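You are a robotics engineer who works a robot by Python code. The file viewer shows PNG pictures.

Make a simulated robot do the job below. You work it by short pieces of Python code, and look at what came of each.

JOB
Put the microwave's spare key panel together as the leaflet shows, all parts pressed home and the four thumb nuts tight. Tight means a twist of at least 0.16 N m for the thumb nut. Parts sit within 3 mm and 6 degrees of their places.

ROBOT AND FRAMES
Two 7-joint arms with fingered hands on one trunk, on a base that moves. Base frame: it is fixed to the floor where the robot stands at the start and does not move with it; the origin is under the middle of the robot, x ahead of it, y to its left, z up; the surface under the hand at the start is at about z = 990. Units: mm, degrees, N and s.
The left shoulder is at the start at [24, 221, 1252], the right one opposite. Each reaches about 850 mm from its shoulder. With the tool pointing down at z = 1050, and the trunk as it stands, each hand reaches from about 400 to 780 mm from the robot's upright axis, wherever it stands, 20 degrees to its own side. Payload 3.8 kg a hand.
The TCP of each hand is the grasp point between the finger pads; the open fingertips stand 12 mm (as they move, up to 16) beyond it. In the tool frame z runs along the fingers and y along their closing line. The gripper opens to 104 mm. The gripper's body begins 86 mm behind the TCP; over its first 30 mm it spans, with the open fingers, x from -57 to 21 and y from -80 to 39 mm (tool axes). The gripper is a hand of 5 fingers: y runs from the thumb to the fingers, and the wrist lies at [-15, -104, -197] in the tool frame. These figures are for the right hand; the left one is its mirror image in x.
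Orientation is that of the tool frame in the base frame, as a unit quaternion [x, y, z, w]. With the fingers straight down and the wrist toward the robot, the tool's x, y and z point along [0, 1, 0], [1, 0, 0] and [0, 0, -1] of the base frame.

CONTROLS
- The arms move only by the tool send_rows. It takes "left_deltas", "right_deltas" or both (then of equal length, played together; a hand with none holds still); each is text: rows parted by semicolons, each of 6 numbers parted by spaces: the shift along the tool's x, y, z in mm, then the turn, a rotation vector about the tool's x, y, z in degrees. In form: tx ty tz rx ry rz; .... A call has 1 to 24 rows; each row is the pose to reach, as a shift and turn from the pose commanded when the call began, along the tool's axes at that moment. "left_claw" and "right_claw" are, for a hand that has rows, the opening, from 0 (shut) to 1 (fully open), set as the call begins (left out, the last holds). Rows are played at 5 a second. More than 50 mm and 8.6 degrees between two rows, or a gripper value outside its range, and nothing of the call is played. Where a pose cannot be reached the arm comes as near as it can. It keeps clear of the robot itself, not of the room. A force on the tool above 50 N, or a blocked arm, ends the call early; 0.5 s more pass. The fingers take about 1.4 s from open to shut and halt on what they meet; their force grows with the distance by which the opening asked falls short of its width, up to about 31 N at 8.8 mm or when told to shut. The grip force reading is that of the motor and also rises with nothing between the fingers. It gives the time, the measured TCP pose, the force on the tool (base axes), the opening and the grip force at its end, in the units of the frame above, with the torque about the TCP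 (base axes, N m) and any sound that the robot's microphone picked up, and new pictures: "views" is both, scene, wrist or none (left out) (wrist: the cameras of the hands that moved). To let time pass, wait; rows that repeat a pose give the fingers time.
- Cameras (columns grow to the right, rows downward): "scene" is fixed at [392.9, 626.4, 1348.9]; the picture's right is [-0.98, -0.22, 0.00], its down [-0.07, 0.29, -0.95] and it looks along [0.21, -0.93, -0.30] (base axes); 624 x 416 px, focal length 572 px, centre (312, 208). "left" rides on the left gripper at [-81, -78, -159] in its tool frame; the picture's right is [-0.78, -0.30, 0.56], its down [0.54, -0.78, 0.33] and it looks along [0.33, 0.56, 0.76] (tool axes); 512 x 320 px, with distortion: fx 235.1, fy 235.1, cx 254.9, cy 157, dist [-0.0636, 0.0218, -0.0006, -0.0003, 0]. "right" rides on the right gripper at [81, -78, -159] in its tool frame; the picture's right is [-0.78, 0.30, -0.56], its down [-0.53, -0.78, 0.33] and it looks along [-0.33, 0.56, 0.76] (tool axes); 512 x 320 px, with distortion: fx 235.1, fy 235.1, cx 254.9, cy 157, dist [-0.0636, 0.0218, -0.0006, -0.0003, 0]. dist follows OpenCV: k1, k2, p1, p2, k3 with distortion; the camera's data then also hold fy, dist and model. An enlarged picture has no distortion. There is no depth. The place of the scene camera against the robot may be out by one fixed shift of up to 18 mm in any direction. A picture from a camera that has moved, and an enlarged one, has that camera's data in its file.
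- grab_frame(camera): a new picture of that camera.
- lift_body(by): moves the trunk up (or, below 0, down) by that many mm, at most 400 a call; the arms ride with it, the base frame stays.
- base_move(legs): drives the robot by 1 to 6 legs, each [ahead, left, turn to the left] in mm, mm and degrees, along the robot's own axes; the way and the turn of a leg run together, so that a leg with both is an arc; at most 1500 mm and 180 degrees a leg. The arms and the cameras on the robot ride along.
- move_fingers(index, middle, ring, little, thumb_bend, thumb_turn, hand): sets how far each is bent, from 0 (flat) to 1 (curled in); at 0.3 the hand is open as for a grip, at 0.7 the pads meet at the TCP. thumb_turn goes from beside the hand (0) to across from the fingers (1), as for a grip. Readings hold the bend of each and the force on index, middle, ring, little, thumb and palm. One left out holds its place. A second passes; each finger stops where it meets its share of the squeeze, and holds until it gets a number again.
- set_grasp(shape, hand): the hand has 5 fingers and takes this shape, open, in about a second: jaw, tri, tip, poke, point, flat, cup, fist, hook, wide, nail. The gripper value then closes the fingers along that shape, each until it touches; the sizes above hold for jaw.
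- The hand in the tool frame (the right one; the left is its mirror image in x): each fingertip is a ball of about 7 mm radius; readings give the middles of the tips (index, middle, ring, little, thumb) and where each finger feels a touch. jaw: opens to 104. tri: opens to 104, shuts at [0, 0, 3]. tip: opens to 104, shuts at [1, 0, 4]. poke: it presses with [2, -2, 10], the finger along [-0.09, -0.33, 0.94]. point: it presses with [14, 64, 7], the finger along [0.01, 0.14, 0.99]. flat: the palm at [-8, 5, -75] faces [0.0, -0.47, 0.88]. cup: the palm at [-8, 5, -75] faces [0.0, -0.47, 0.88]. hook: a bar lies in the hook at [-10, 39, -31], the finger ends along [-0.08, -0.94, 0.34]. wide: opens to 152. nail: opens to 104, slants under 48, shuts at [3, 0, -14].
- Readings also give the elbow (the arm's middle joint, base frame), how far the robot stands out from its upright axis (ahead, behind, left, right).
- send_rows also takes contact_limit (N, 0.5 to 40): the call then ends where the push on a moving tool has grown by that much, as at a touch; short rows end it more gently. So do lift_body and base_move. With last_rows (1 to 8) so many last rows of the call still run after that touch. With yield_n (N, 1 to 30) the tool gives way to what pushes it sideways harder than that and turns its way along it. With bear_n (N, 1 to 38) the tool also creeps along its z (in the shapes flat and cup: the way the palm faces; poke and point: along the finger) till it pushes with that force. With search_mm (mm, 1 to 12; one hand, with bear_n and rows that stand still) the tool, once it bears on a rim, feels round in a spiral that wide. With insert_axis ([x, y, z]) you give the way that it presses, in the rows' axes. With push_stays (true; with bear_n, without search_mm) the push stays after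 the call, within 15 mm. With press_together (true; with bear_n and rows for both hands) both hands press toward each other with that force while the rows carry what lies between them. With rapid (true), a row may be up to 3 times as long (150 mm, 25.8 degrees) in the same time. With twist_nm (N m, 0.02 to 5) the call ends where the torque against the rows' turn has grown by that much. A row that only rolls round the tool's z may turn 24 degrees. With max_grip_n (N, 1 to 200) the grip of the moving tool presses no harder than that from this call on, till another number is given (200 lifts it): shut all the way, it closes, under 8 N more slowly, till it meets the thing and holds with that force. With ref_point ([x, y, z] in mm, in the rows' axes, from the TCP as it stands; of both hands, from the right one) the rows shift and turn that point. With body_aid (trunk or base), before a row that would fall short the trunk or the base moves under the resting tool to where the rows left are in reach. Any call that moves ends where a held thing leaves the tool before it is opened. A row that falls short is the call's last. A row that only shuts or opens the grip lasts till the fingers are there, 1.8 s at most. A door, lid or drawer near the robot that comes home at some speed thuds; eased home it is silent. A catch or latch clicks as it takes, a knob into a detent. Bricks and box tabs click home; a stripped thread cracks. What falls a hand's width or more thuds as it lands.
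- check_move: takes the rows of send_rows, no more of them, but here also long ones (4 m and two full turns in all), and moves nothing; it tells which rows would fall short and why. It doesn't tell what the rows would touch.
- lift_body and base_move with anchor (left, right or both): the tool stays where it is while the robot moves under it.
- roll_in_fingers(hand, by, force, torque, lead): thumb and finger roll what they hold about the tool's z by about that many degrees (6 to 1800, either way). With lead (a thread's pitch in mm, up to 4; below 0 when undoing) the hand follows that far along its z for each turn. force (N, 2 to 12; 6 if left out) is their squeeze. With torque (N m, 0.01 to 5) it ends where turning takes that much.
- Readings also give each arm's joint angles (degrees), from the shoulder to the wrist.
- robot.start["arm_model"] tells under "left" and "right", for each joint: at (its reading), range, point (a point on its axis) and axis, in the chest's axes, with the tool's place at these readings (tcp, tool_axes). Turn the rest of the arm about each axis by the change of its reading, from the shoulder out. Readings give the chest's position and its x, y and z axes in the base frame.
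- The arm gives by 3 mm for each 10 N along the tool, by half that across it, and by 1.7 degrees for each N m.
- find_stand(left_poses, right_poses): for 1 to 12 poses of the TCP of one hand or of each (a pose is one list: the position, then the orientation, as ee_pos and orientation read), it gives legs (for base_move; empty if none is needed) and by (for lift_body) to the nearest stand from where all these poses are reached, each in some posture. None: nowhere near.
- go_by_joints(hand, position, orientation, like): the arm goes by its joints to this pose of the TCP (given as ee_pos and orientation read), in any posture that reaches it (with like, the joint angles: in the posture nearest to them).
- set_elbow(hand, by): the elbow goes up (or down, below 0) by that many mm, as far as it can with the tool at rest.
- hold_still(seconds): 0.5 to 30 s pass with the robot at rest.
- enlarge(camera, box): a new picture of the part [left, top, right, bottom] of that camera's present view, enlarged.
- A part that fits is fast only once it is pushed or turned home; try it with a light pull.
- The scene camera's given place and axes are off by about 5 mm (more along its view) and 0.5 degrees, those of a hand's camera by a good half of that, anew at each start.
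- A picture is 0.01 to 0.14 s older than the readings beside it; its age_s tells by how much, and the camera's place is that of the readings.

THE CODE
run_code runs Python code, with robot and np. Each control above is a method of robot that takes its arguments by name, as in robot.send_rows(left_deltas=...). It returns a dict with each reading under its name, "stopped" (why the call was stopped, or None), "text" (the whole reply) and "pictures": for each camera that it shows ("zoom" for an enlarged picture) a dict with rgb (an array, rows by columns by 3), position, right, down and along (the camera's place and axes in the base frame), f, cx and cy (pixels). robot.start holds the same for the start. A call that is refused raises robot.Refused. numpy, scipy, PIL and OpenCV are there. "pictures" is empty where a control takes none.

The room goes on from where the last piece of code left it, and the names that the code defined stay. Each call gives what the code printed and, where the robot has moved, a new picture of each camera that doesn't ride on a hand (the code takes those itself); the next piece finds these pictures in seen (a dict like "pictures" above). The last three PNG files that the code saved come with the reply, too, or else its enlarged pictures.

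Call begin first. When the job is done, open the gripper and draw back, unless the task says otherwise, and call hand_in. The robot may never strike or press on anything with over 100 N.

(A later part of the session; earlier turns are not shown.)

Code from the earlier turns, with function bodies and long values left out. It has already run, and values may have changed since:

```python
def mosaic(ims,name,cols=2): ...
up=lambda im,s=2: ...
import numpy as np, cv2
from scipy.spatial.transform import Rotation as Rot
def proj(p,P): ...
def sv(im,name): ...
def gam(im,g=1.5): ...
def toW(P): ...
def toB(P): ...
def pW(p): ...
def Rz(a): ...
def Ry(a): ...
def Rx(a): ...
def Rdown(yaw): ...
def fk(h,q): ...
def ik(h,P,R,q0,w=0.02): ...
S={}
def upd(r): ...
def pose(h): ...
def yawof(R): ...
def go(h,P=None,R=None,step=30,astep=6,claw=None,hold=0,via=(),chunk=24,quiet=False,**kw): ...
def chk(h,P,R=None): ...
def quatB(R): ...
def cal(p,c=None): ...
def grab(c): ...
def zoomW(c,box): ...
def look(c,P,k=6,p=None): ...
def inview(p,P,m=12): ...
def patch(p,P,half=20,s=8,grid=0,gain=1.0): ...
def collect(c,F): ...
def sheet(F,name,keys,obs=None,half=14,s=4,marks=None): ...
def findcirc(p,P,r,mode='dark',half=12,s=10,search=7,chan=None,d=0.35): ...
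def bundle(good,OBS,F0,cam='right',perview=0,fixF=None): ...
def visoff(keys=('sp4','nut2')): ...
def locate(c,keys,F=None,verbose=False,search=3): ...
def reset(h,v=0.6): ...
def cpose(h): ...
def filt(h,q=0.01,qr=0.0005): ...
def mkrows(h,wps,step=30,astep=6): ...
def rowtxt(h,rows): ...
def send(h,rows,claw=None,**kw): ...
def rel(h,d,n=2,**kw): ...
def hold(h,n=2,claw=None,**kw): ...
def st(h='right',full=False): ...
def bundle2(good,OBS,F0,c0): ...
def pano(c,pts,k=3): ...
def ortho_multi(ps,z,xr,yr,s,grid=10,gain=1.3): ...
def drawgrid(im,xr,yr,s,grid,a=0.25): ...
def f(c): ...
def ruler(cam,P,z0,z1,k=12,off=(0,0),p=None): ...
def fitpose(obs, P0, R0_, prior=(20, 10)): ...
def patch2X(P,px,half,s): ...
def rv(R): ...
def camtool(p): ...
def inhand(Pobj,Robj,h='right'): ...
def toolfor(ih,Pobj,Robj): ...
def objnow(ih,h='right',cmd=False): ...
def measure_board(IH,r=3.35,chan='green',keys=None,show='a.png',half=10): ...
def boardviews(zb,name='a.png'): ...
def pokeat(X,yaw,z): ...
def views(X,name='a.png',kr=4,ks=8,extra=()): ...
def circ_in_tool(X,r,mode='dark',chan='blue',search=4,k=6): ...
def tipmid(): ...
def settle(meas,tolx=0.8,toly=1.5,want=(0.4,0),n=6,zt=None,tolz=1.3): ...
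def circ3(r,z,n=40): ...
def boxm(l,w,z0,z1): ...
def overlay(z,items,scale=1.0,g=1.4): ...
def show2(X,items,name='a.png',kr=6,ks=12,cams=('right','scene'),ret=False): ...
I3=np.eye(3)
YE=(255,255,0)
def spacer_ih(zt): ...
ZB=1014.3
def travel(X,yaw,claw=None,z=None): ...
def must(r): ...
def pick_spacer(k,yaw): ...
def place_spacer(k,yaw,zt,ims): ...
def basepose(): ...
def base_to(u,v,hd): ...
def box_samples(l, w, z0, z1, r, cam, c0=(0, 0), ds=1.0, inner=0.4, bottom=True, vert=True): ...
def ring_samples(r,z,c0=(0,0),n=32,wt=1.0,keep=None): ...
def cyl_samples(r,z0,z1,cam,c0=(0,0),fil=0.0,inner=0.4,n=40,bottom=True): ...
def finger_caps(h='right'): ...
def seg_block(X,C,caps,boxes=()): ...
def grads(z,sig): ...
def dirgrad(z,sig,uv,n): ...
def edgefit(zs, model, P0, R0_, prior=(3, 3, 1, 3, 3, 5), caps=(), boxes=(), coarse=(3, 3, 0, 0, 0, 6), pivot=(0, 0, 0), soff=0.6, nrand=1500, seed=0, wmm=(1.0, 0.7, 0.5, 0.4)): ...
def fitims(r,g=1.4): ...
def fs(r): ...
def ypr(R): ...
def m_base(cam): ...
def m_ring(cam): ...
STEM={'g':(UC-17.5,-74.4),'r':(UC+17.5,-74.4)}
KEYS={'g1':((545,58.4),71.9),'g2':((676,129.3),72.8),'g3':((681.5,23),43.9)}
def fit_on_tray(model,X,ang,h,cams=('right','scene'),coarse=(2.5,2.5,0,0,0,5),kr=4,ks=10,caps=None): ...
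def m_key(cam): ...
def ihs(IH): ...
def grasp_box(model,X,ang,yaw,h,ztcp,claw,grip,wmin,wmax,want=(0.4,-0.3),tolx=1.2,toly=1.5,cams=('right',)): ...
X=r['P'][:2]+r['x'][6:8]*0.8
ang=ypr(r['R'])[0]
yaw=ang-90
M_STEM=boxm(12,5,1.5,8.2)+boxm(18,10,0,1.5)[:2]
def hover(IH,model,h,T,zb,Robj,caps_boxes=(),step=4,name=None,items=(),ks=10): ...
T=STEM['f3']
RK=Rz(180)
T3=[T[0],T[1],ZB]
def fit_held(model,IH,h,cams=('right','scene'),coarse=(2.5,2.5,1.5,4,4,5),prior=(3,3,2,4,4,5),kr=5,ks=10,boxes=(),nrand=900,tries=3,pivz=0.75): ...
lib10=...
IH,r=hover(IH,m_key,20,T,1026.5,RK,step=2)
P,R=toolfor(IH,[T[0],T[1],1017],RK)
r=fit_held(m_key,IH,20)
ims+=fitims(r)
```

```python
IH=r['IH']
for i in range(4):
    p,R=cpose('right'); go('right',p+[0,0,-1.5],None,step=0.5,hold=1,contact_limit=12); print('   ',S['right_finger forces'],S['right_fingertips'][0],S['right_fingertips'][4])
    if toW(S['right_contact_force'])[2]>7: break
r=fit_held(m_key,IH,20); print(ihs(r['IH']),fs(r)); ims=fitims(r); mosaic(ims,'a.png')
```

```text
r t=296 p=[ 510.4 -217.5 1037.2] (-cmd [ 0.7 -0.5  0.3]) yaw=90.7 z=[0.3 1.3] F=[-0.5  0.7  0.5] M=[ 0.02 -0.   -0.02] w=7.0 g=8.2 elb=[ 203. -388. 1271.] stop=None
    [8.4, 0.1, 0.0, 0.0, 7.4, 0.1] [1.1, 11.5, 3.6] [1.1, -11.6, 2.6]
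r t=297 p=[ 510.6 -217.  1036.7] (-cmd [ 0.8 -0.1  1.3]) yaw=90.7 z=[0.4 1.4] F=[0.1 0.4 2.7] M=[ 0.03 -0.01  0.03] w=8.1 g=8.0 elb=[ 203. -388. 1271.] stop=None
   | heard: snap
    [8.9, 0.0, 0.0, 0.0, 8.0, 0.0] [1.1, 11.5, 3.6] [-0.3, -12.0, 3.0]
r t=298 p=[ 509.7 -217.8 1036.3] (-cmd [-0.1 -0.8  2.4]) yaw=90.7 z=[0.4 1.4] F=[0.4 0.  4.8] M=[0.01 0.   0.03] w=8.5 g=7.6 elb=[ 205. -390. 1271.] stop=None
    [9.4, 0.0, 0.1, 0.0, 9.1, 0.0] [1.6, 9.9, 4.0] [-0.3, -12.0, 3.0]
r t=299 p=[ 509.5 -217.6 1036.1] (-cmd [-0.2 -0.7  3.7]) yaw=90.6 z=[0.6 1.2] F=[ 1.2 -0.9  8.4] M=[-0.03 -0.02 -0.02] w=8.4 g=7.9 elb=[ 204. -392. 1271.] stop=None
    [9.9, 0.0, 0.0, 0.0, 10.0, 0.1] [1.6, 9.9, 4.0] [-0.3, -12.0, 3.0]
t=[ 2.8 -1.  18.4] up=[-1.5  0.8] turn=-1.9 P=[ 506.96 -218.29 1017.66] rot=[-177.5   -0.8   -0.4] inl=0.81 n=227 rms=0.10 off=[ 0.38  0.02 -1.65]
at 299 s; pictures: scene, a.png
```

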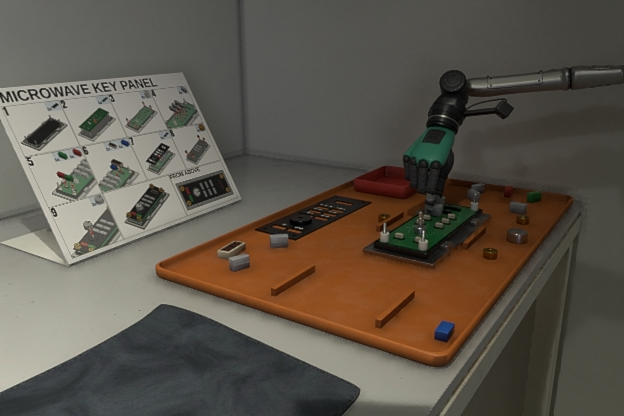

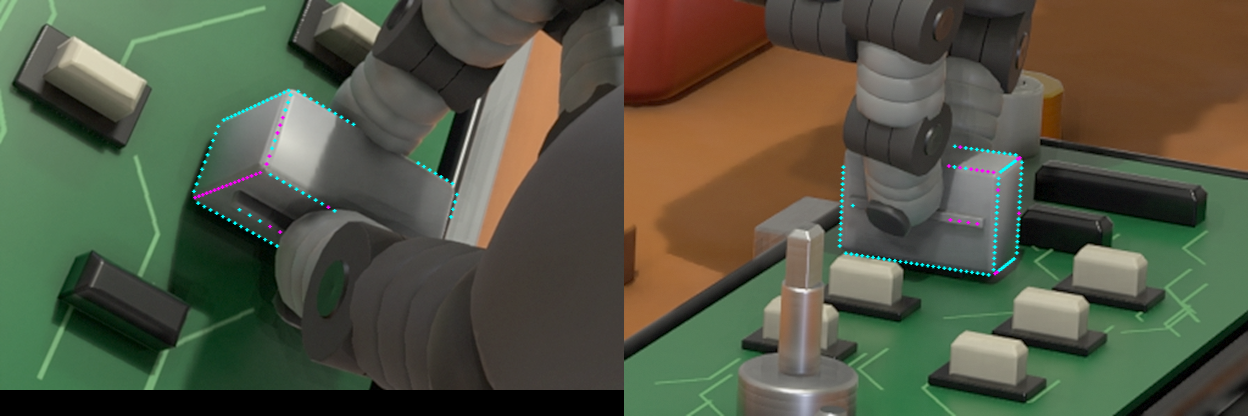

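```python
p,R=cpose('right'); go('right',p+[0,0,5.5],None,step=0.7,hold=2); 
p,R=cpose('right'); go('right',p+[0,0,-1.5],None,step=0.7,hold=1)
hold('right',3,claw=0.19); st('right',True)
p,R=cpose('right'); go('right',[p[0],p[1],1065],None,step=6,contact_limit=5)
def check_placed(model,T,h,zb,ang=0,cams=('right','scene'),boxes=(),kr=5,ks=10):
    X3=np.array([T[0],T[1],zb]); zs=[]
    for c in cams:
        grab(c); zs.append(look(c,X3+[0,0,h/2],ks if c=='scene' else kr))
    r=edgefit(zs,model,X3,Rz(ang),prior=(2,2,2,3,3,3),coarse=(1.5,1.5,1.5,0,0,3),caps=finger_caps(),boxes=boxes,nrand=500,soff=0.8)
    print('   placed: hand',(r['P']-X3).round(1),'scene',(r['P']+r['x'][6:9]-X3).round(1),'rot',r['x'][3:6].round(1),'inl %.2f'%r['inl']); return r
r=check_placed(m_key,T,20,1015.8); mosaic(fitims(r),'a.png')
```

```text
r t=301 p=[ 509.9 -217.3 1037.5] (-cmd [ 0.1 -0.3 -0.3]) yaw=90.6 z=[0.5 1.3] F=[ 0.7  0.1 -1.4] M=[ 0.02 -0.03 -0.01] w=8.4 g=8.1 elb=[ 204. -392. 1271.] stop=None
r t=302 p=[ 509.8 -217.4 1037.1] (-cmd [-0.  -0.4  0.8]) yaw=90.6 z=[0.6 1.3] F=[1.9 0.4 1.7] M=[ 0.05 -0.05  0.02] w=8.4 g=7.6 elb=[ 202. -390. 1272.] stop=None
r t=304 p=[ 509.3 -217.7 1035.6] (-cmd [-0.4 -0.6 -0.6]) yaw=90.6 z=[0.6 1.3] F=[-1.  -0.1  0.2] M=[ 0.    0.   -0.02] w=19.7 g=0.1 elb=[ 205. -391. 1273.] stop=None
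   q=[37.6, 95.1, -42.5, 89.7, 132.3, -74.0, -82.2] ff=[0.0, 0.0, 0.1, 0.0, 0.0, 0.0] tips=[[0.0, 17.1, 4.8], [-8.7, -2.6, -48.8], [-25.1, -7.6, -56.2], [-37.5, -7.9, -61.7], [-0.7, -17.6, 2.7]]
r t=306 p=[ 508.  -217.1 1064.8] (-cmd [-1.4 -0.  -0.2]) yaw=90.6 z=[0.6 1.3] F=[-0.   0.3 -0.4] M=[ 0.03 -0.03  0.01] w=19.7 g=0.1 elb=[ 199. -394. 1280.] stop=None
   placed: hand [ 0.1  1.7 -0.3] scene [-0.2 -1.8 -0. ] rot [0.1 0.6 2.2] inl 0.80
at 306 s; pictures: scene, a.png
```

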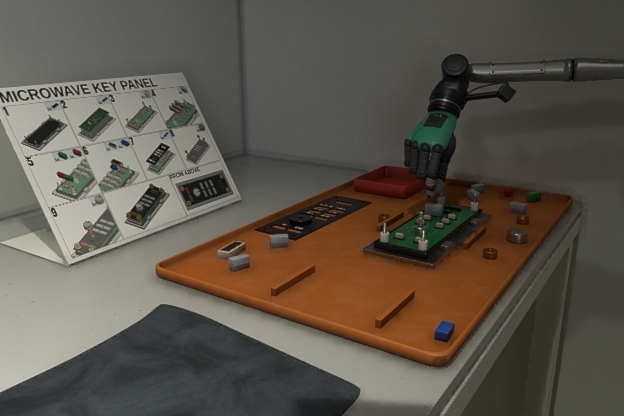

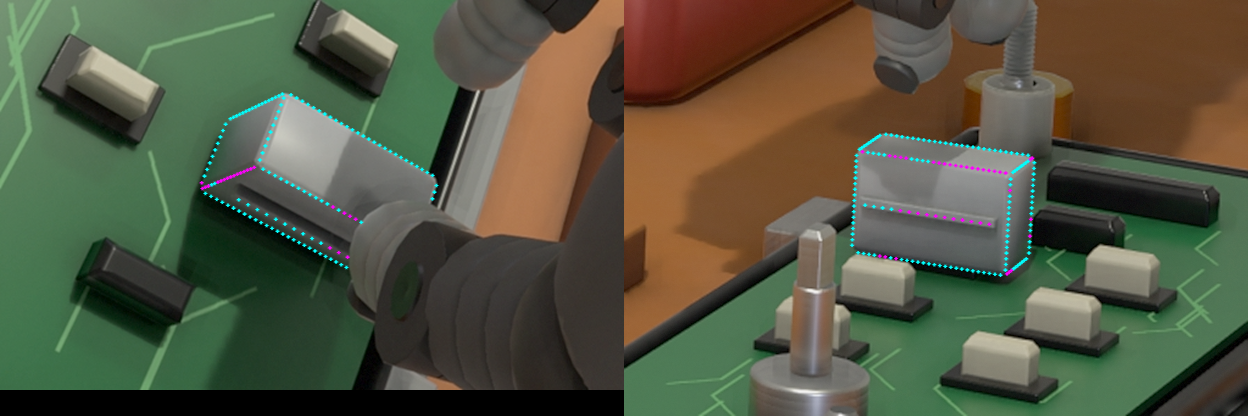

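```python
PLACED={'f3':(STEM['f3'],(-15,-8.5,0),(15,8.5,20),1015.8)}
def pboxes(): return [(np.array([T[0],T[1],z]),I3,lo,hi) for T,lo,hi,z in PLACED.values()]
def heard(): return [l for l in S['text'].split('\n') if 'heard' in l]
def pick_key(X,ang,yaw,ims,cams=('right','scene'),model=None,h=20,ztcp=1013.8,claw=0.30,wr=(5,15),grip=8):
    model=model or m_key; d=yaw-ang
    travel(X,yaw,claw=claw)
    must(go('right',(X[0],X[1],ztcp+22),yaw,step=20,hold=1,quiet=True))
    r=fit_on_tray(model,X,ang,h,cams=cams,coarse=(3,3,0,0,0,6)); print('   on tray',fs(r)); ims+=fitims(r)[:1]
    assert r['inl']>0.55
    X=r['P'][:2]+r['x'][6:8]*0.7; a=ang+r['x'][5]; yaw=a+d
    IH=grasp_box(model,X,a,yaw,h,ztcp,claw,grip,*wr)
    r=fit_held(model,IH,h,cams=('right',)); print('   held',ihs(r['IH']),'inl %.2f'%r['inl']); ims+=fitims(r)[:1]
    assert r['inl']>0.55
    return r['IH']
def place_key(name,IH,ims,yaw=90,model=None,h=20,T=None,ztop=1024,zseat=1015.8,openw=0.19,dims=(30,17),cams=('right','scene'),ang=0):
    model=model or m_key; T=T or STEM[name]
    RK=min([Rz(ang),Rz(ang+180)],key=lambda Q:Rot.from_matrix(toolfor(IH,[0,0,0],Q)[1].T@Rdown(yaw)).magnitude())
    P,R=toolfor(IH,[T[0],T[1],1040],RK); travel(P,R)
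    IH,r=hover(IH,model,h,T,1040,RK,step=12,caps_boxes=pboxes()); assert r['inl1']>0.5
    IH1,r=hover(IH,model,h,T,ztop+3,RK,step=3,caps_boxes=pboxes()); ims+=fitims(r); assert r['inl1']>0.5
    IH=(0.7*IH1[0]+0.3*IH[0],IH1[1])
    return finish_key(name,IH,RK,ims,model,h,T,ztop,zseat,openw,dims)
def finish_key(name,IH,RK,ims,model,h,T,ztop,zseat,openw,dims):
    G['IH'],G['RK']=IH,RK
    P,R=toolfor(IH,[T[0],T[1],ztop+2.5],RK); go('right',P,R,step=1,astep=1.5,quiet=True)
    P,R=toolfor(IH,[T[0],T[1],zseat+2.6],RK); r0=go('right',P,R,step=0.6,contact_limit=3.5); snd=heard()
    r=fit_held(model,IH,h,boxes=pboxes()); zb=r['P'][2]+r['x'][8]
    print('   after lowering',ihs(r['IH']),'rel',(r['P']-[T[0],T[1],zseat]).round(1),'z scene %.1f'%(zb-zseat),rv(r['R']@RK.T).round(1),'inl %.2f'%r['inl'])
    G['IH']=r['IH']
    if zb>ztop-2.5 or np.linalg.norm(rv(r['R']@RK.T))>6: ims+=fitims(r); return False
    dy=rv(r['R']@RK.T); p,R=cpose('right'); Q=Rot.from_rotvec(-np.radians(dy)*0.8).as_matrix(); piv=r['P']+[0,0,4]
    p2=piv+Q@(p-piv); R2=Q@R
    go('right',p2+[0,0,-(zb-zseat)-3.5],R2,via=[(p2,R2)],step=0.6,astep=1.5,contact_limit=9,hold=1); snd+=heard()
    G['snd']=snd
    if not snd:
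        p,R=cpose('right'); go('right',p+[0,0,-2.5],None,step=0.6,contact_limit=6,hold=1); snd+=heard()
    print('   sounds',snd)
    Fz=toW(S['right_contact_force'])[2]; p,R=cpose('right'); go('right',p+[0,0,np.clip(0.4*Fz,0,4)],None,step=1.5,quiet=True)
    hold('right',3,claw=openw); st('right')
    p,R=cpose('right'); go('right',[p[0],p[1],1068],None,step=5,contact_limit=6)
    r=check_placed(model,T,h,zseat,boxes=pboxes()); ims+=fitims(r)
    PLACED[name]=(T,(-dims[0]/2,-dims[1]/2,0),(dims[0]/2,dims[1]/2,h),zseat)
    return bool(snd)
G={}
X,ang=KEYS['g2']; print(chk('right',(X[0],X[1],1014),ang-90).split('\n')[0])
X,ang=KEYS['g3']; print(chk('right',(X[0],X[1],1014),ang-90).split('\n')[0]);print(chk('right',(X[0],X[1],1014),ang+90).split('\n')[0])
ims=[]
try:
    X,ang=KEYS['g2']; IH=pick_key(X,ang,ang-90,ims); print(place_key('n3',IH,ims))
finally: mosaic(ims,'a.png')
```

```text
every row is in reach
every row is in reach
right hand would fall short: row 2 (row 2: the arm is stretched; short by 73.0 mm and 10.0 degrees; no clear posture reaches the last pose from here; it does with the base 100.0 mm ahead and 0.0 to the left and the trunk moved by -150.0; it does with the tool turned by [-11.0, -28.0, 0.0] degrees about the base axes; with body_aid the robot looks for a place from which the rows are in reach)
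   on tray P=[675.68 126.9  992.61] rot=[73.4 -0.  -0.1] inl=0.78 n=315 rms=0.07 off=[ 2.22 -1.94 -0.19]
r t=313 p=[ 677.   123.3 1013.5] (-cmd [-0.3 -1.3 -0.2]) yaw=-16.4 z=[-0.2 -0. ] F=[ 0.2 -0.5 -0.4] M=[ 0.01  0.   -0.01] w=30.7 g=0.1 elb=[ 366. -111. 1157.] stop=None
   settle [ 3.07 -2.65] -0.3
   settle [ 2.18 -1.83] -0.9
   settle [ 0.58 -0.96] 0.8
   before closing t=[ 1.  -1.2 21. ] up=[-0.  -0.2] turn=0.4 inl 0.88
r t=317 p=[ 675.8  125.4 1014.2] (-cmd [-0.4 -1.   0.4]) yaw=-16.4 z=[-0.1  0.1] F=[0.1 0.4 2.1] M=[ 0.03 -0.01 -0.01] w=7.5 g=4.8 elb=[ 365. -113. 1158.] stop=None
   held t=[ 2.2 -2.5 19.9] up=[0.  3.1] turn=-2.2 inl 0.75
r t=324 p=[ 474.2 -217.1 1059. ] (-cmd [-0.4 -0.5 -0.6]) yaw=87.6 z=[0.4 2.8] F=[-0.1 -0.5 -1.3] M=[0.01 0.   0.  ] w=6.0 g=8.1 elb=[ 166. -400. 1304.] stop=None
   fit t=[ 3.8 -1.3 20.8] up=[-0.1  1.2] turn=-0.7 inl 0.80 n 235 | rel. target: hand [-2.1  0.4 -1.9] scene [-1.2 -0.3 -1.8] [ 1.6 -0.1 -1.7]
r t=325 p=[ 477.7 -217.1 1046.5] (-cmd [ 1.  -0.2 -1. ]) yaw=89.2 z=[-0.1  1.5] F=[0.8 1.  0.4] M=[-0.    0.01  0.02] w=6.5 g=8.0 elb=[ 176. -397. 1299.] stop=None
   fit t=[ 4.5 -1.2 19.1] up=[-0.   2.6] turn=0.5 inl 0.78 n 238 | rel. target: hand [ 0.5 -0.1  0.3] scene [ 0.3 -0.8 -0.2] [-1.1  0.2 -1.2]
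r t=329 p=[ 477.4 -217.2 1038.5] (-cmd [0.4 0.  0.3]) yaw=90.4 z=[0.  2.4] F=[-0.4 -1.   0. ] M=[-0.01  0.02  0.  ] w=6.5 g=8.0 elb=[ 178. -398. 1296.] stop=None
   after lowering t=[ 5.1  0.5 21.3] up=[-1.2  2.3] turn=0.6 rel [-0.3  1.8  1.4] z scene 0.3 [ 0.1  1.2 -0.1] inl 0.74
r t=331 p=[ 477.4 -215.8 1036.5] (-cmd [0.7 1.4 2.1]) yaw=90.7 z=[0.9 2.5] F=[0.2 0.9 5. ] M=[ 0.03  0.02 -0.03] w=6.9 g=8.6 elb=[ 173. -398. 1297.] stop=None
   | heard: snap
   sounds ['heard: snap']
r t=334 p=[ 477.3 -215.8 1036.2] (-cmd [ 0.5  1.1 -0.2]) yaw=90.7 z=[0.9 2.5] F=[-0.3 -0.  -1.1] M=[ 0.01 -0.03  0.02] w=20.2 g=0.0 elb=[ 175. -395. 1298.] stop=None
r t=335 p=[ 476.8 -216.3 1068. ] (-cmd [-0.   0.5  0. ]) yaw=90.7 z=[0.9 2.4] F=[0.1 0.1 0. ] M=[-0.01  0.02  0.  ] w=20.2 g=0.1 elb=[ 171. -396. 1300.] stop=None
   placed: hand [0.6 1.  0.2] scene [ 0.8 -2.3 -0.2] rot [-0.2  0.6  0.2] inl 0.74
True
at 335 s; pictures: scene, a.png
```

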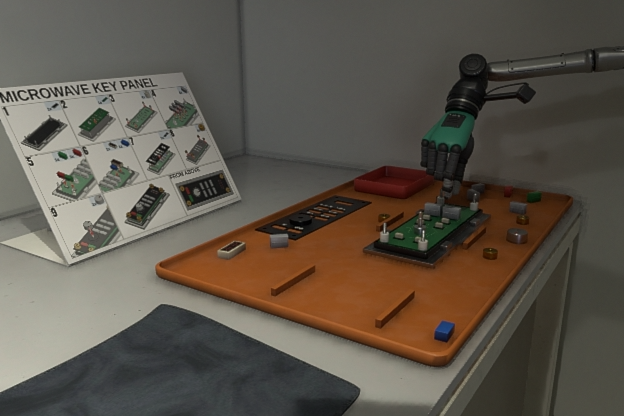

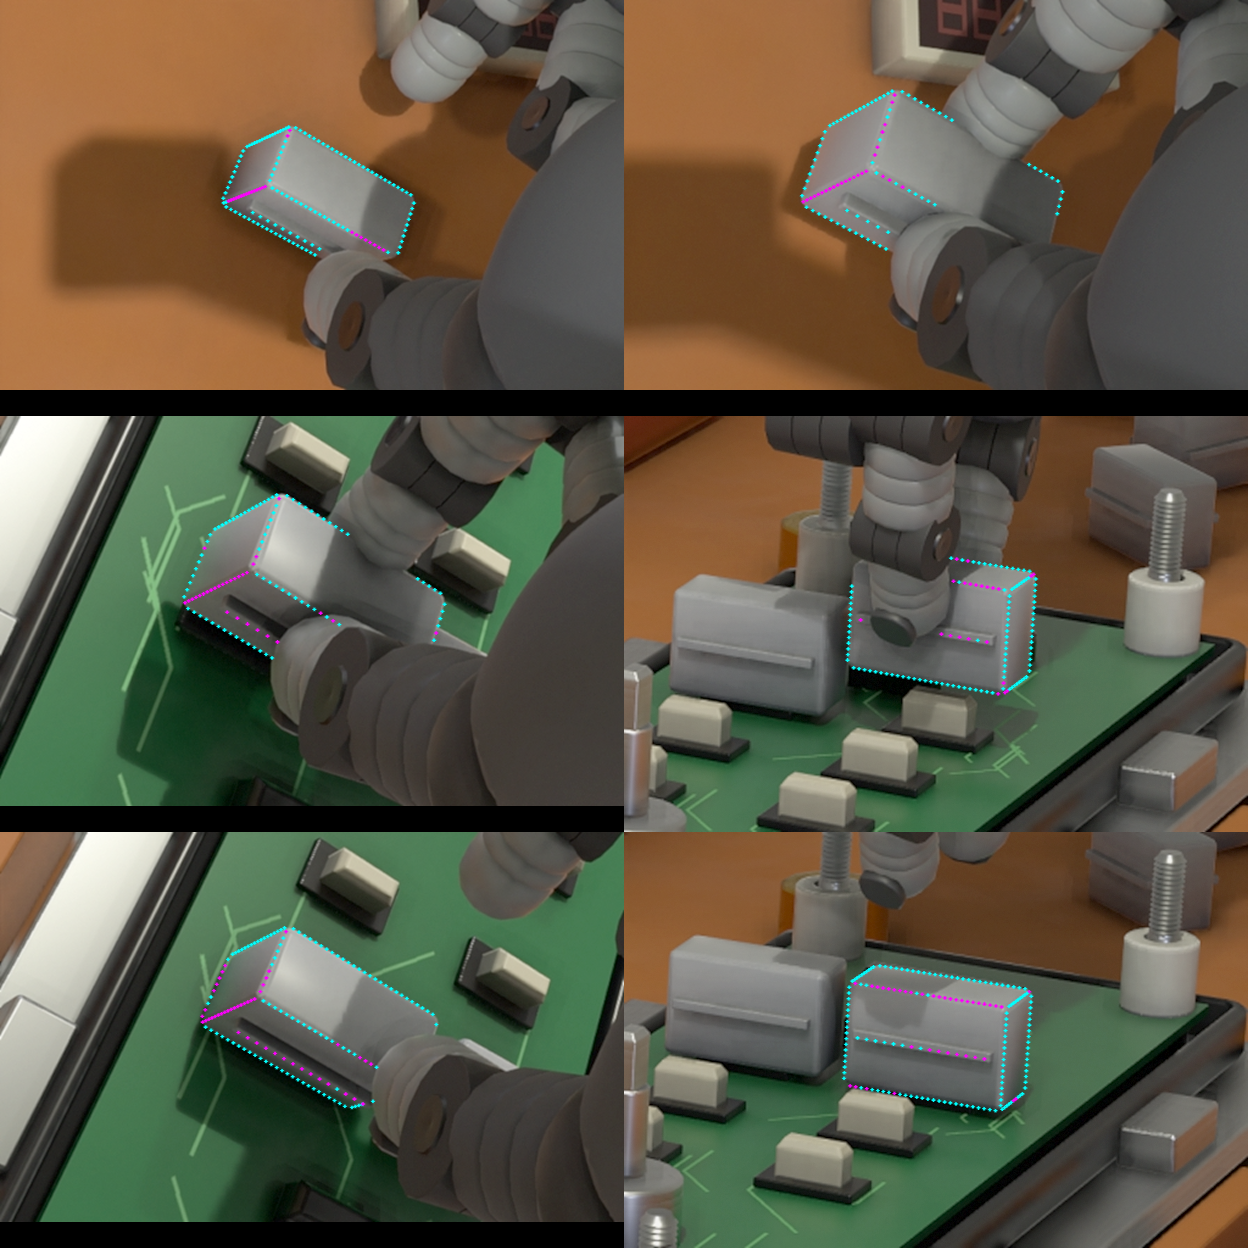

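```python
def finish_key(name,IH,RK,ims,model,h,T,ztop,zseat,openw,dims,shift=(0,0)):
    G['IH'],G['RK']=IH,RK
    P,R=toolfor(IH,[T[0],T[1],ztop+2.5],RK); go('right',P,R,step=1,astep=1.5,quiet=True)
    P,R=toolfor(IH,[T[0],T[1],zseat+2.6],RK); r0=go('right',P,R,step=0.6,contact_limit=3.5); snd=heard()
    r=fit_held(model,IH,h,boxes=pboxes()); zb=r['P'][2]+r['x'][8]
    print('   after lowering',ihs(r['IH']),'rel',(r['P']-[T[0],T[1],zseat]).round(1),'z scene %.1f'%(zb-zseat),rv(r['R']@RK.T).round(1),'inl %.2f'%r['inl'])
    G['IH']=r['IH']
    if zb>ztop-2.5 or np.linalg.norm(rv(r['R']@RK.T))>6: ims+=fitims(r); return False
    dy=rv(r['R']@RK.T); p,R=cpose('right'); Q=Rot.from_rotvec(-np.radians(dy)*0.8).as_matrix(); piv=r['P']+[0,0,4]
    p2=piv+Q@(p-piv); R2=Q@R
    go('right',p2+[0,0,-(zb-zseat)-3.5],R2,via=[(p2,R2)],step=0.6,astep=1.5,contact_limit=9,hold=1); snd+=heard()
    G['snd']=snd
    if not snd:
        p,R=cpose('right'); go('right',p+[0,0,-2.5],None,step=0.6,contact_limit=6,hold=1); snd+=heard()
    print('   sounds',snd,S['right_finger forces'])
    Fz=toW(S['right_contact_force'])[2]; p,R=cpose('right'); go('right',p+[0,0,np.clip(0.4*Fz,0,4)],None,step=1.5,quiet=True)
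    p,R=cpose('right'); sh=np.array(G.get('shift',(0,0,0)),float)
    send('right',[(p+sh*0.5,R),(p+sh,R),(p+sh,R)],claw=openw); st('right',True)
    p,R=cpose('right'); must(go('right',p+[0,0,9],None,step=1.5,contact_limit=8))
    p,R=cpose('right'); must(go('right',[p[0],p[1],1068],None,step=6,contact_limit=6,quiet=True))
    r=check_placed(model,T,h,zseat,boxes=pboxes()); ims+=fitims(r)
    PLACED[name]=(T,(-dims[0]/2,-dims[1]/2,0),(dims[0]/2,dims[1]/2,h),zseat)
    return bool(snd)
ims=[]; G['shift']=(0,1.0,0.5)
try:
    X,ang=KEYS['g3']; X=(X[0]-0.5,X[1]-1); IH=pick_key(X,ang,ang-90,ims,cams=('right',),ztcp=1014.3); print(place_key('f2',IH,ims,openw=0.15))
finally: mosaic(ims,'a.png')
```

```text
on tray P=[679.37  21.23 993.79] rot=[43.9 -0.  -0. ] inl=0.92 n=137 rms=0.08 off=[0. 0. 0.]
r t=344 p=[ 679.7   20.4 1015. ] (-cmd [ 0.3 -0.3  0.5]) yaw=-45.9 z=[ 0.1 -0.1] F=[-0.1  0.4  0.8] M=[-0.05  0.01  0.02] w=29.9 g=0.2 elb=[ 361. -136. 1145.] stop=None
   settle [0.28 0.68] 0.7
   before closing t=[ 0.7  0.3 20.7] up=[-0.   0.1] turn=0.5 inl 0.86
r t=346 p=[ 679.6   20.2 1015.3] (-cmd [ 0.2 -0.3  0.6]) yaw=-46.0 z=[ 0.1 -0.1] F=[-0.1 -0.7  0.4] M=[-0.01 -0.04 -0.04] w=8.7 g=8.3 elb=[ 361. -136. 1145.] stop=None
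   held t=[ 2.3 -1.3 20.6] up=[-0.3  2.5] turn=-0.6 inl 0.86
r t=355 p=[ 509.3 -187.9 1059.3] (-cmd [-0.2  0.1 -0.8]) yaw=89.1 z=[0.1 2.6] F=[ 0.4 -0.9 -0.2] M=[-0.01 -0.    0.02] w=8.6 g=7.9 elb=[ 204. -388. 1280.] stop=None
   fit t=[ 3.3 -2.3 21.3] up=[-0.2  2.4] turn=-0.5 inl 0.78 n 229 | rel. target: hand [-1.6 -0.7 -2.1] scene [-0.9 -4.8 -2.3] [ 0.2  0.1 -0.3]
r t=356 p=[ 510.3 -186.1 1047.9] (-cmd [-0.3  0.7 -0.4]) yaw=89.3 z=[0.3 2.5] F=[-0.  -0.4  0.3] M=[ 0.02 -0.02  0.  ] w=8.6 g=7.9 elb=[ 206. -388. 1273.] stop=None
   fit t=[ 3.8 -1.7 22. ] up=[0.1 2.9] turn=0.5 inl 0.72 n 234 | rel. target: hand [-0.9  1.6 -1.1] scene [ 0.3 -4.  -0.4] [-0.4 -0.3 -1.2]
r t=360 p=[ 511.4 -187.2 1040.6] (-cmd [0.1 0.4 0.3]) yaw=90.3 z=[-0.1  2.8] F=[ 0.2 -0.   0.7] M=[-0.02  0.02  0.01] w=8.6 g=7.9 elb=[ 208. -387. 1262.] stop=None
   after lowering t=[ 2.4 -1.6 22.1] up=[0.6 2.2] turn=0.9 rel [1.4 0.7 2.6] z scene 3.3 [ 0.6 -0.6 -0.6] inl 0.74
r t=363 p=[ 511.8 -187.9 1035.6] (-cmd [ 0.4 -0.5  2.1]) yaw=90.8 z=[-0.5  2.5] F=[0.  1.4 4.7] M=[-0.02 -0.03  0.02] w=9.6 g=8.6 elb=[ 213. -385. 1260.] stop=None
   | heard: snap
   sounds ['heard: snap'] [9.4, 0.0, 0.0, 0.0, 8.6, 0.0]
r t=365 p=[ 510.7 -187.5 1036.3] (-cmd [-0.7 -1.   0.5]) yaw=90.9 z=[-0.5  2.4] F=[-0.4  2.1  3.2] M=[-0.11 -0.02 -0.01] w=16.4 g=0.1 elb=[ 215. -385. 1261.] stop=None
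   q=[28.8, 91.8, -31.7, 91.1, 130.2, -73.7, -77.9] ff=[0.0, 0.0, 0.0, 0.1, 7.5, 0.1] tips=[[1.0, 12.2, 3.9], [-8.5, -1.7, -59.1], [-24.6, -3.8, -66.2], [-36.8, -5.3, -70.3], [0.5, -15.1, 1.6]]
r t=367 p=[ 512.4 -187.5 1044.3] (-cmd [ 0.8 -0.9 -0.4]) yaw=90.9 z=[-0.6  2.5] F=[-0.4  0.5 -0.4] M=[ 0.02 -0.02 -0.01] w=15.4 g=0.0 elb=[ 214. -387. 1263.] stop=None
   placed: hand [ 0.6  2.7 -0.6] scene [ 1.6 -4.5 -0.8] rot [-0.1  0.1  1. ] inl 0.81
True
at 368 s; pictures: scene, a.png
```

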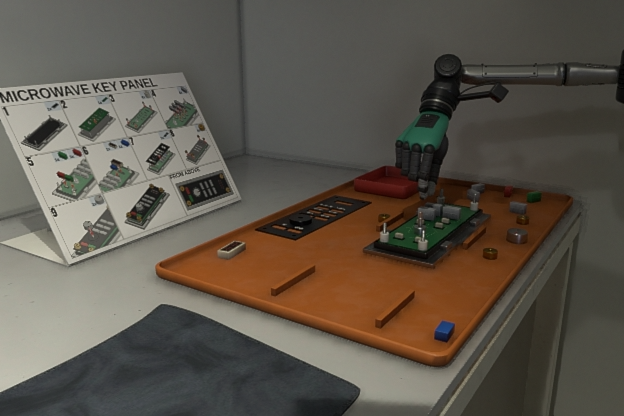

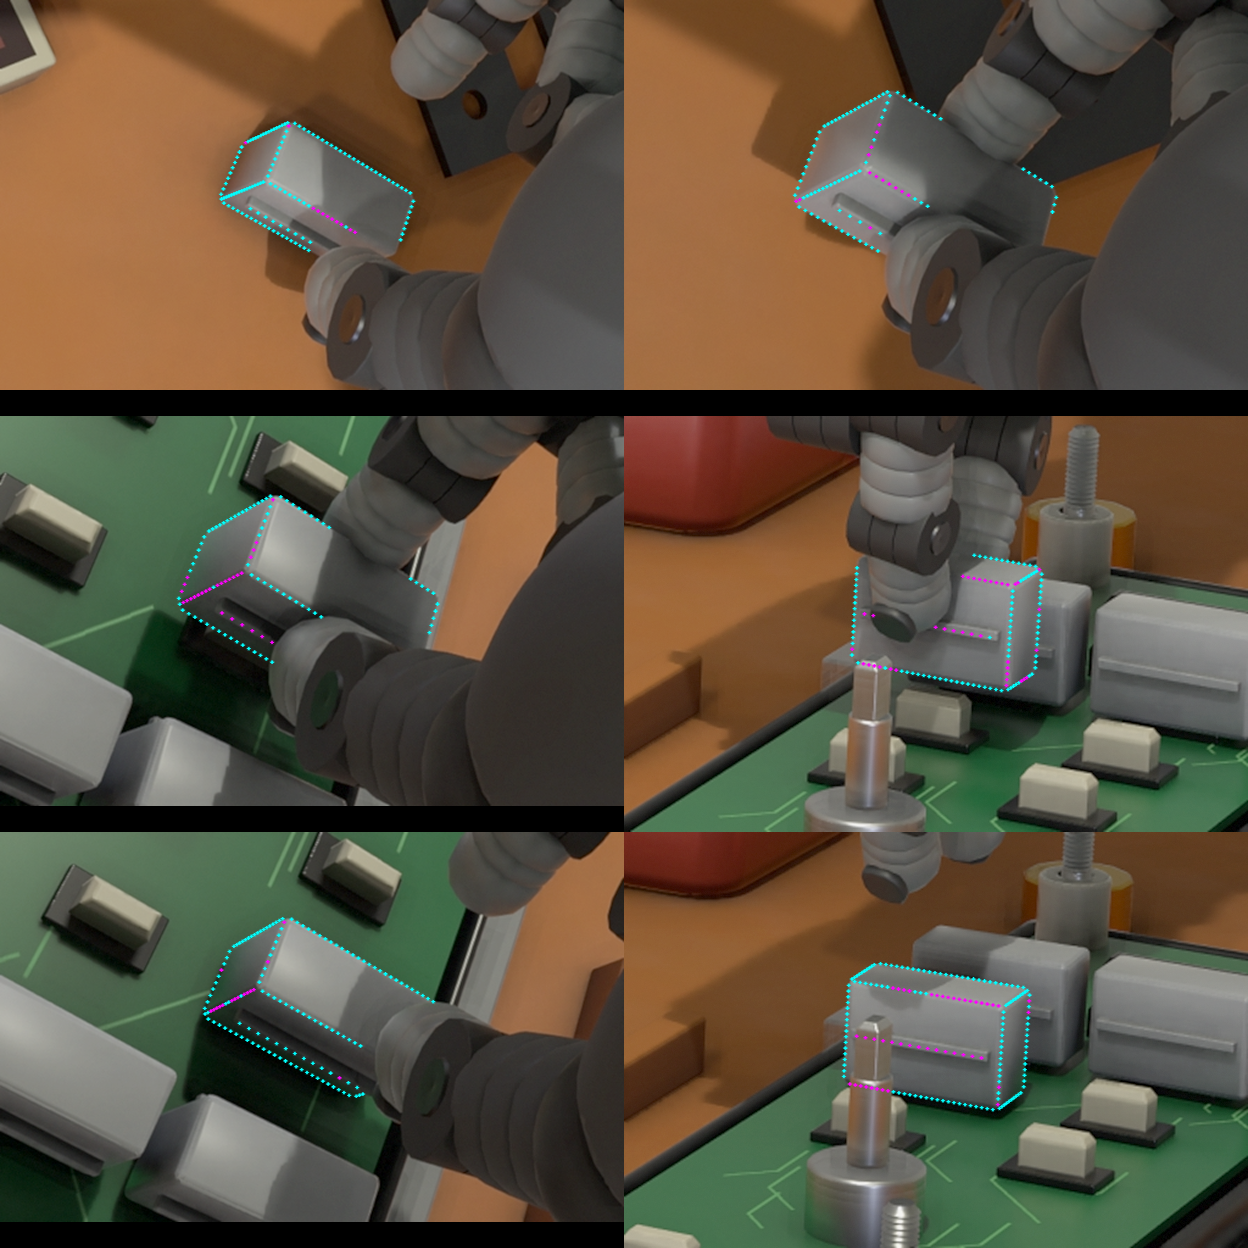

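```python
lib10=lib10.replace("""            o=[((uvs(x,z,s)-m)*n).sum(1)/k*wt/0.3 for z,s,n,m,wt,k in cor]
            return np.concatenate(o+[x[:6]/prior*0.7,x[6:9]/soff*0.7])
        sol=least_squares(f,x,loss='cauchy',f_scale=0.8,max_nfev=15); x=sol.x""","""            o=np.concatenate([((uvs(x,z,s)-m)*n).sum(1)/k*wt/0.25 for z,s,n,m,wt,k in cor])
            o=np.sign(o)*np.sqrt(np.log1p(o*o))*0.6
            return np.concatenate([o,x[:6]/prior,x[6:9]/soff])
        sol=least_squares(f,x,max_nfev=15); x=sol.x""")
open('lib10.py','w').write(lib10); exec(lib10)
go('right',(560,-80,1130),30,step=35,astep=7,claw=0.3)
base_to(-55,78,0)
go('right',(480,-400,1110),-10,step=35,astep=7,hold=1); st('right',True)
p=grab('right'); sv(up(p['rgb']),'a.png')
go('right',(400,-420,1110),-20,step=35,astep=7,hold=1); st('right',True)
p2=grab('right'); sv(up(p2['rgb']),'b.png')
pts=[(u,v,1005) for u in (390,450,510) for v in (-385,-430,-485,-540)]
zs=[look('right',X,4) for X in pts if inview(p2,X,5)]
sv(ortho_multi([p2]+zs,1014.4,(340,560),(-580,-340),5,grid=10),'c.png')
```

```text
r t=371 p=[ 560.3  -80.8 1130.4] (-cmd [ 0.2 -0.5  0.3]) yaw=30.0 z=[ 0.1 -0.1] F=[0.2 0.7 0.3] M=[-0.02 -0.01  0.02] w=30.2 g=0.0 elb=[ 254. -358. 1206.] stop=None
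base [-60.42  80.97   0.5 ] None [527.0, 372.0, 558.0, 573.0]
r t=373 p=[ 425.4 -264.4 1131.5] (-cmd [0. 0. 0.]) yaw=10.1 z=[ 0.  -0.2] F=[-1.  -0.2  0.8] M=[ 0.01 -0.03  0.01] w=30.2 g=0.1 elb=[  46. -418. 1206.] stop=None
r t=375 p=[ 479.2 -401.  1107.4] (-cmd [-0.4 -0.5 -1.2]) yaw=-9.8 z=[-0.1  0.1] F=[ 0.7 -0.1 -0.1] M=[-0.01 -0.04  0.01] w=30.2 g=0.0 elb=[  66. -411. 1193.] stop=None
r t=375 p=[ 479.2 -401.  1107.4] (-cmd [-0.4 -0.5 -1.2]) yaw=-9.8 z=[-0.1  0.1] F=[ 0.7 -0.1 -0.1] M=[-0.01 -0.04  0.01] w=30.2 g=0.0 elb=[  66. -411. 1193.] stop=None
   q=[45.8, 69.8, -22.3, 89.0, 63.3, -76.3, 16.5] ff=[0.1, 0.0, 0.0, 0.0, 0.1, 0.0] tips=[[-0.4, 23.1, 4.6], [-8.6, -2.8, -47.5], [-25.2, -6.8, -54.8], [-35.8, -7.8, -62.2], [0.2, -23.6, 3.4]]
r t=376 p=[ 399.5 -420.4 1112.3] (-cmd [-0.3 -0.3  1.4]) yaw=-20.0 z=[ 0.1 -0.1] F=[ 0.8 -0.  -0.9] M=[ 0.01 -0.03 -0.02] w=30.2 g=0.0 elb=[ -33. -429. 1313.] stop=None
r t=376 p=[ 399.5 -420.4 1112.3] (-cmd [-0.3 -0.3  1.4]) yaw=-20.0 z=[ 0.1 -0.1] F=[ 0.8 -0.  -0.9] M=[ 0.01 -0.03 -0.02] w=30.2 g=0.0 elb=[ -33. -429. 1313.] stop=None
   q=[30.8, 102.7, -27.3, 106.0, 79.9, -57.1, 36.8] ff=[0.0, 0.0, 0.0, 0.0, 0.1, 0.0] tips=[[-0.4, 23.1, 4.6], [-8.6, -2.8, -47.5], [-25.2, -6.8, -54.8], [-35.8, -7.8, -62.2], [0.2, -23.6, 3.4]]
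at 376 s; pictures: scene, a.png, b.png, c.png
```

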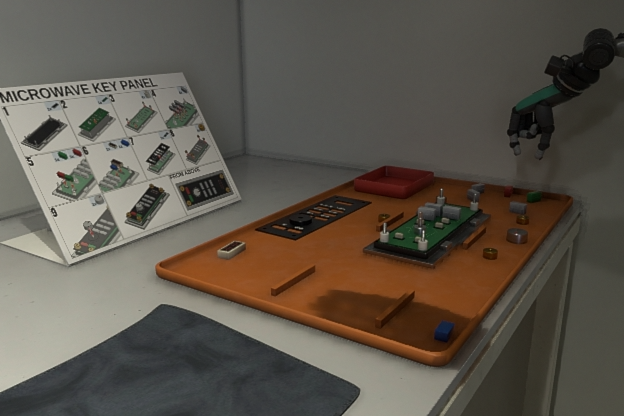

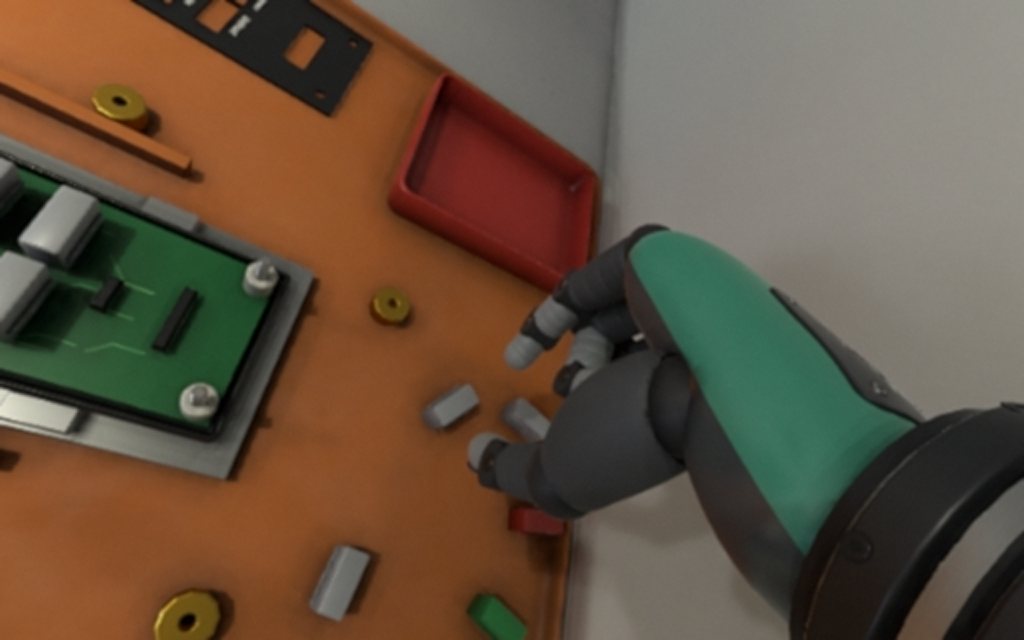

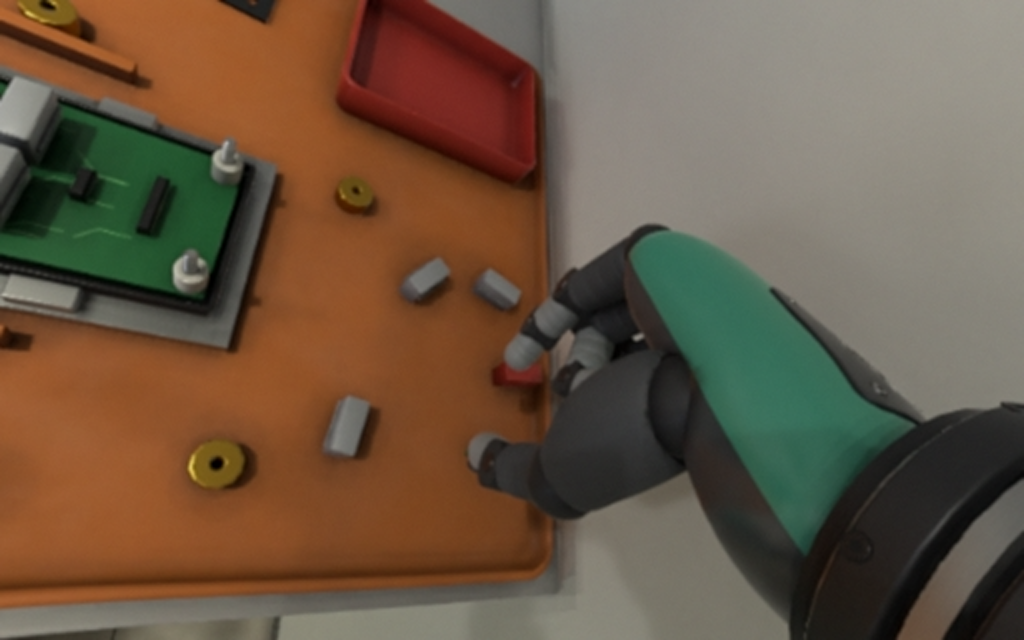

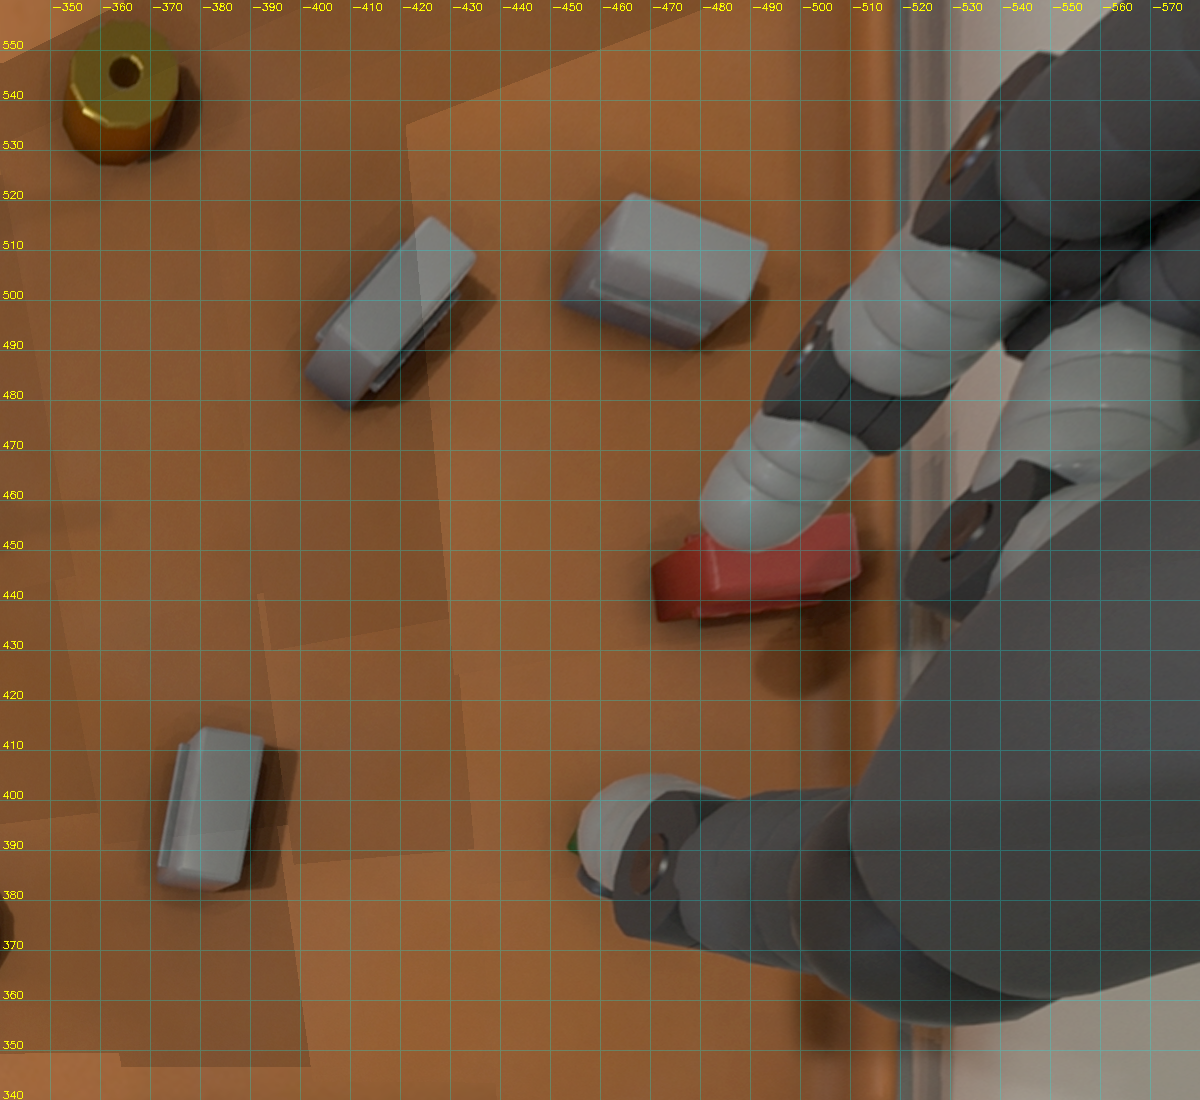

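```python
grab('right');grab('scene')
z1=look('right',(298,-548,990),4); z2=look('scene',(298,-548,990),8)
def marks(z,pts):
    im=np.ascontiguousarray(gam(z['rgb'],1.5))
    for X,t in pts:
        uv=proj(z,X)[0]; cv2.circle(im,(int(uv[0]),int(uv[1])),2,(0,255,255),-1); cv2.putText(im,t,(int(uv[0])+3,int(uv[1])-3),0,0.35,(255,255,0),1)
    return im
pts=[((u,v,990),str(-v)) for u in (298,) for v in (-520,-540,-550,-560,-580)]
z3=look('right',(620,-548,990),4)
mosaic([marks(z1,pts),marks(z2,pts),marks(z3,[((640,v,990),str(-v)) for v in (-530,-550,-570)])],'a.png')
print(S['stands out'],basepose())
```

```text
[503.0, 372.0, 558.0, 572.0] [-60.42  80.97   0.6 ]
at 376 s; pictures: a.png
```

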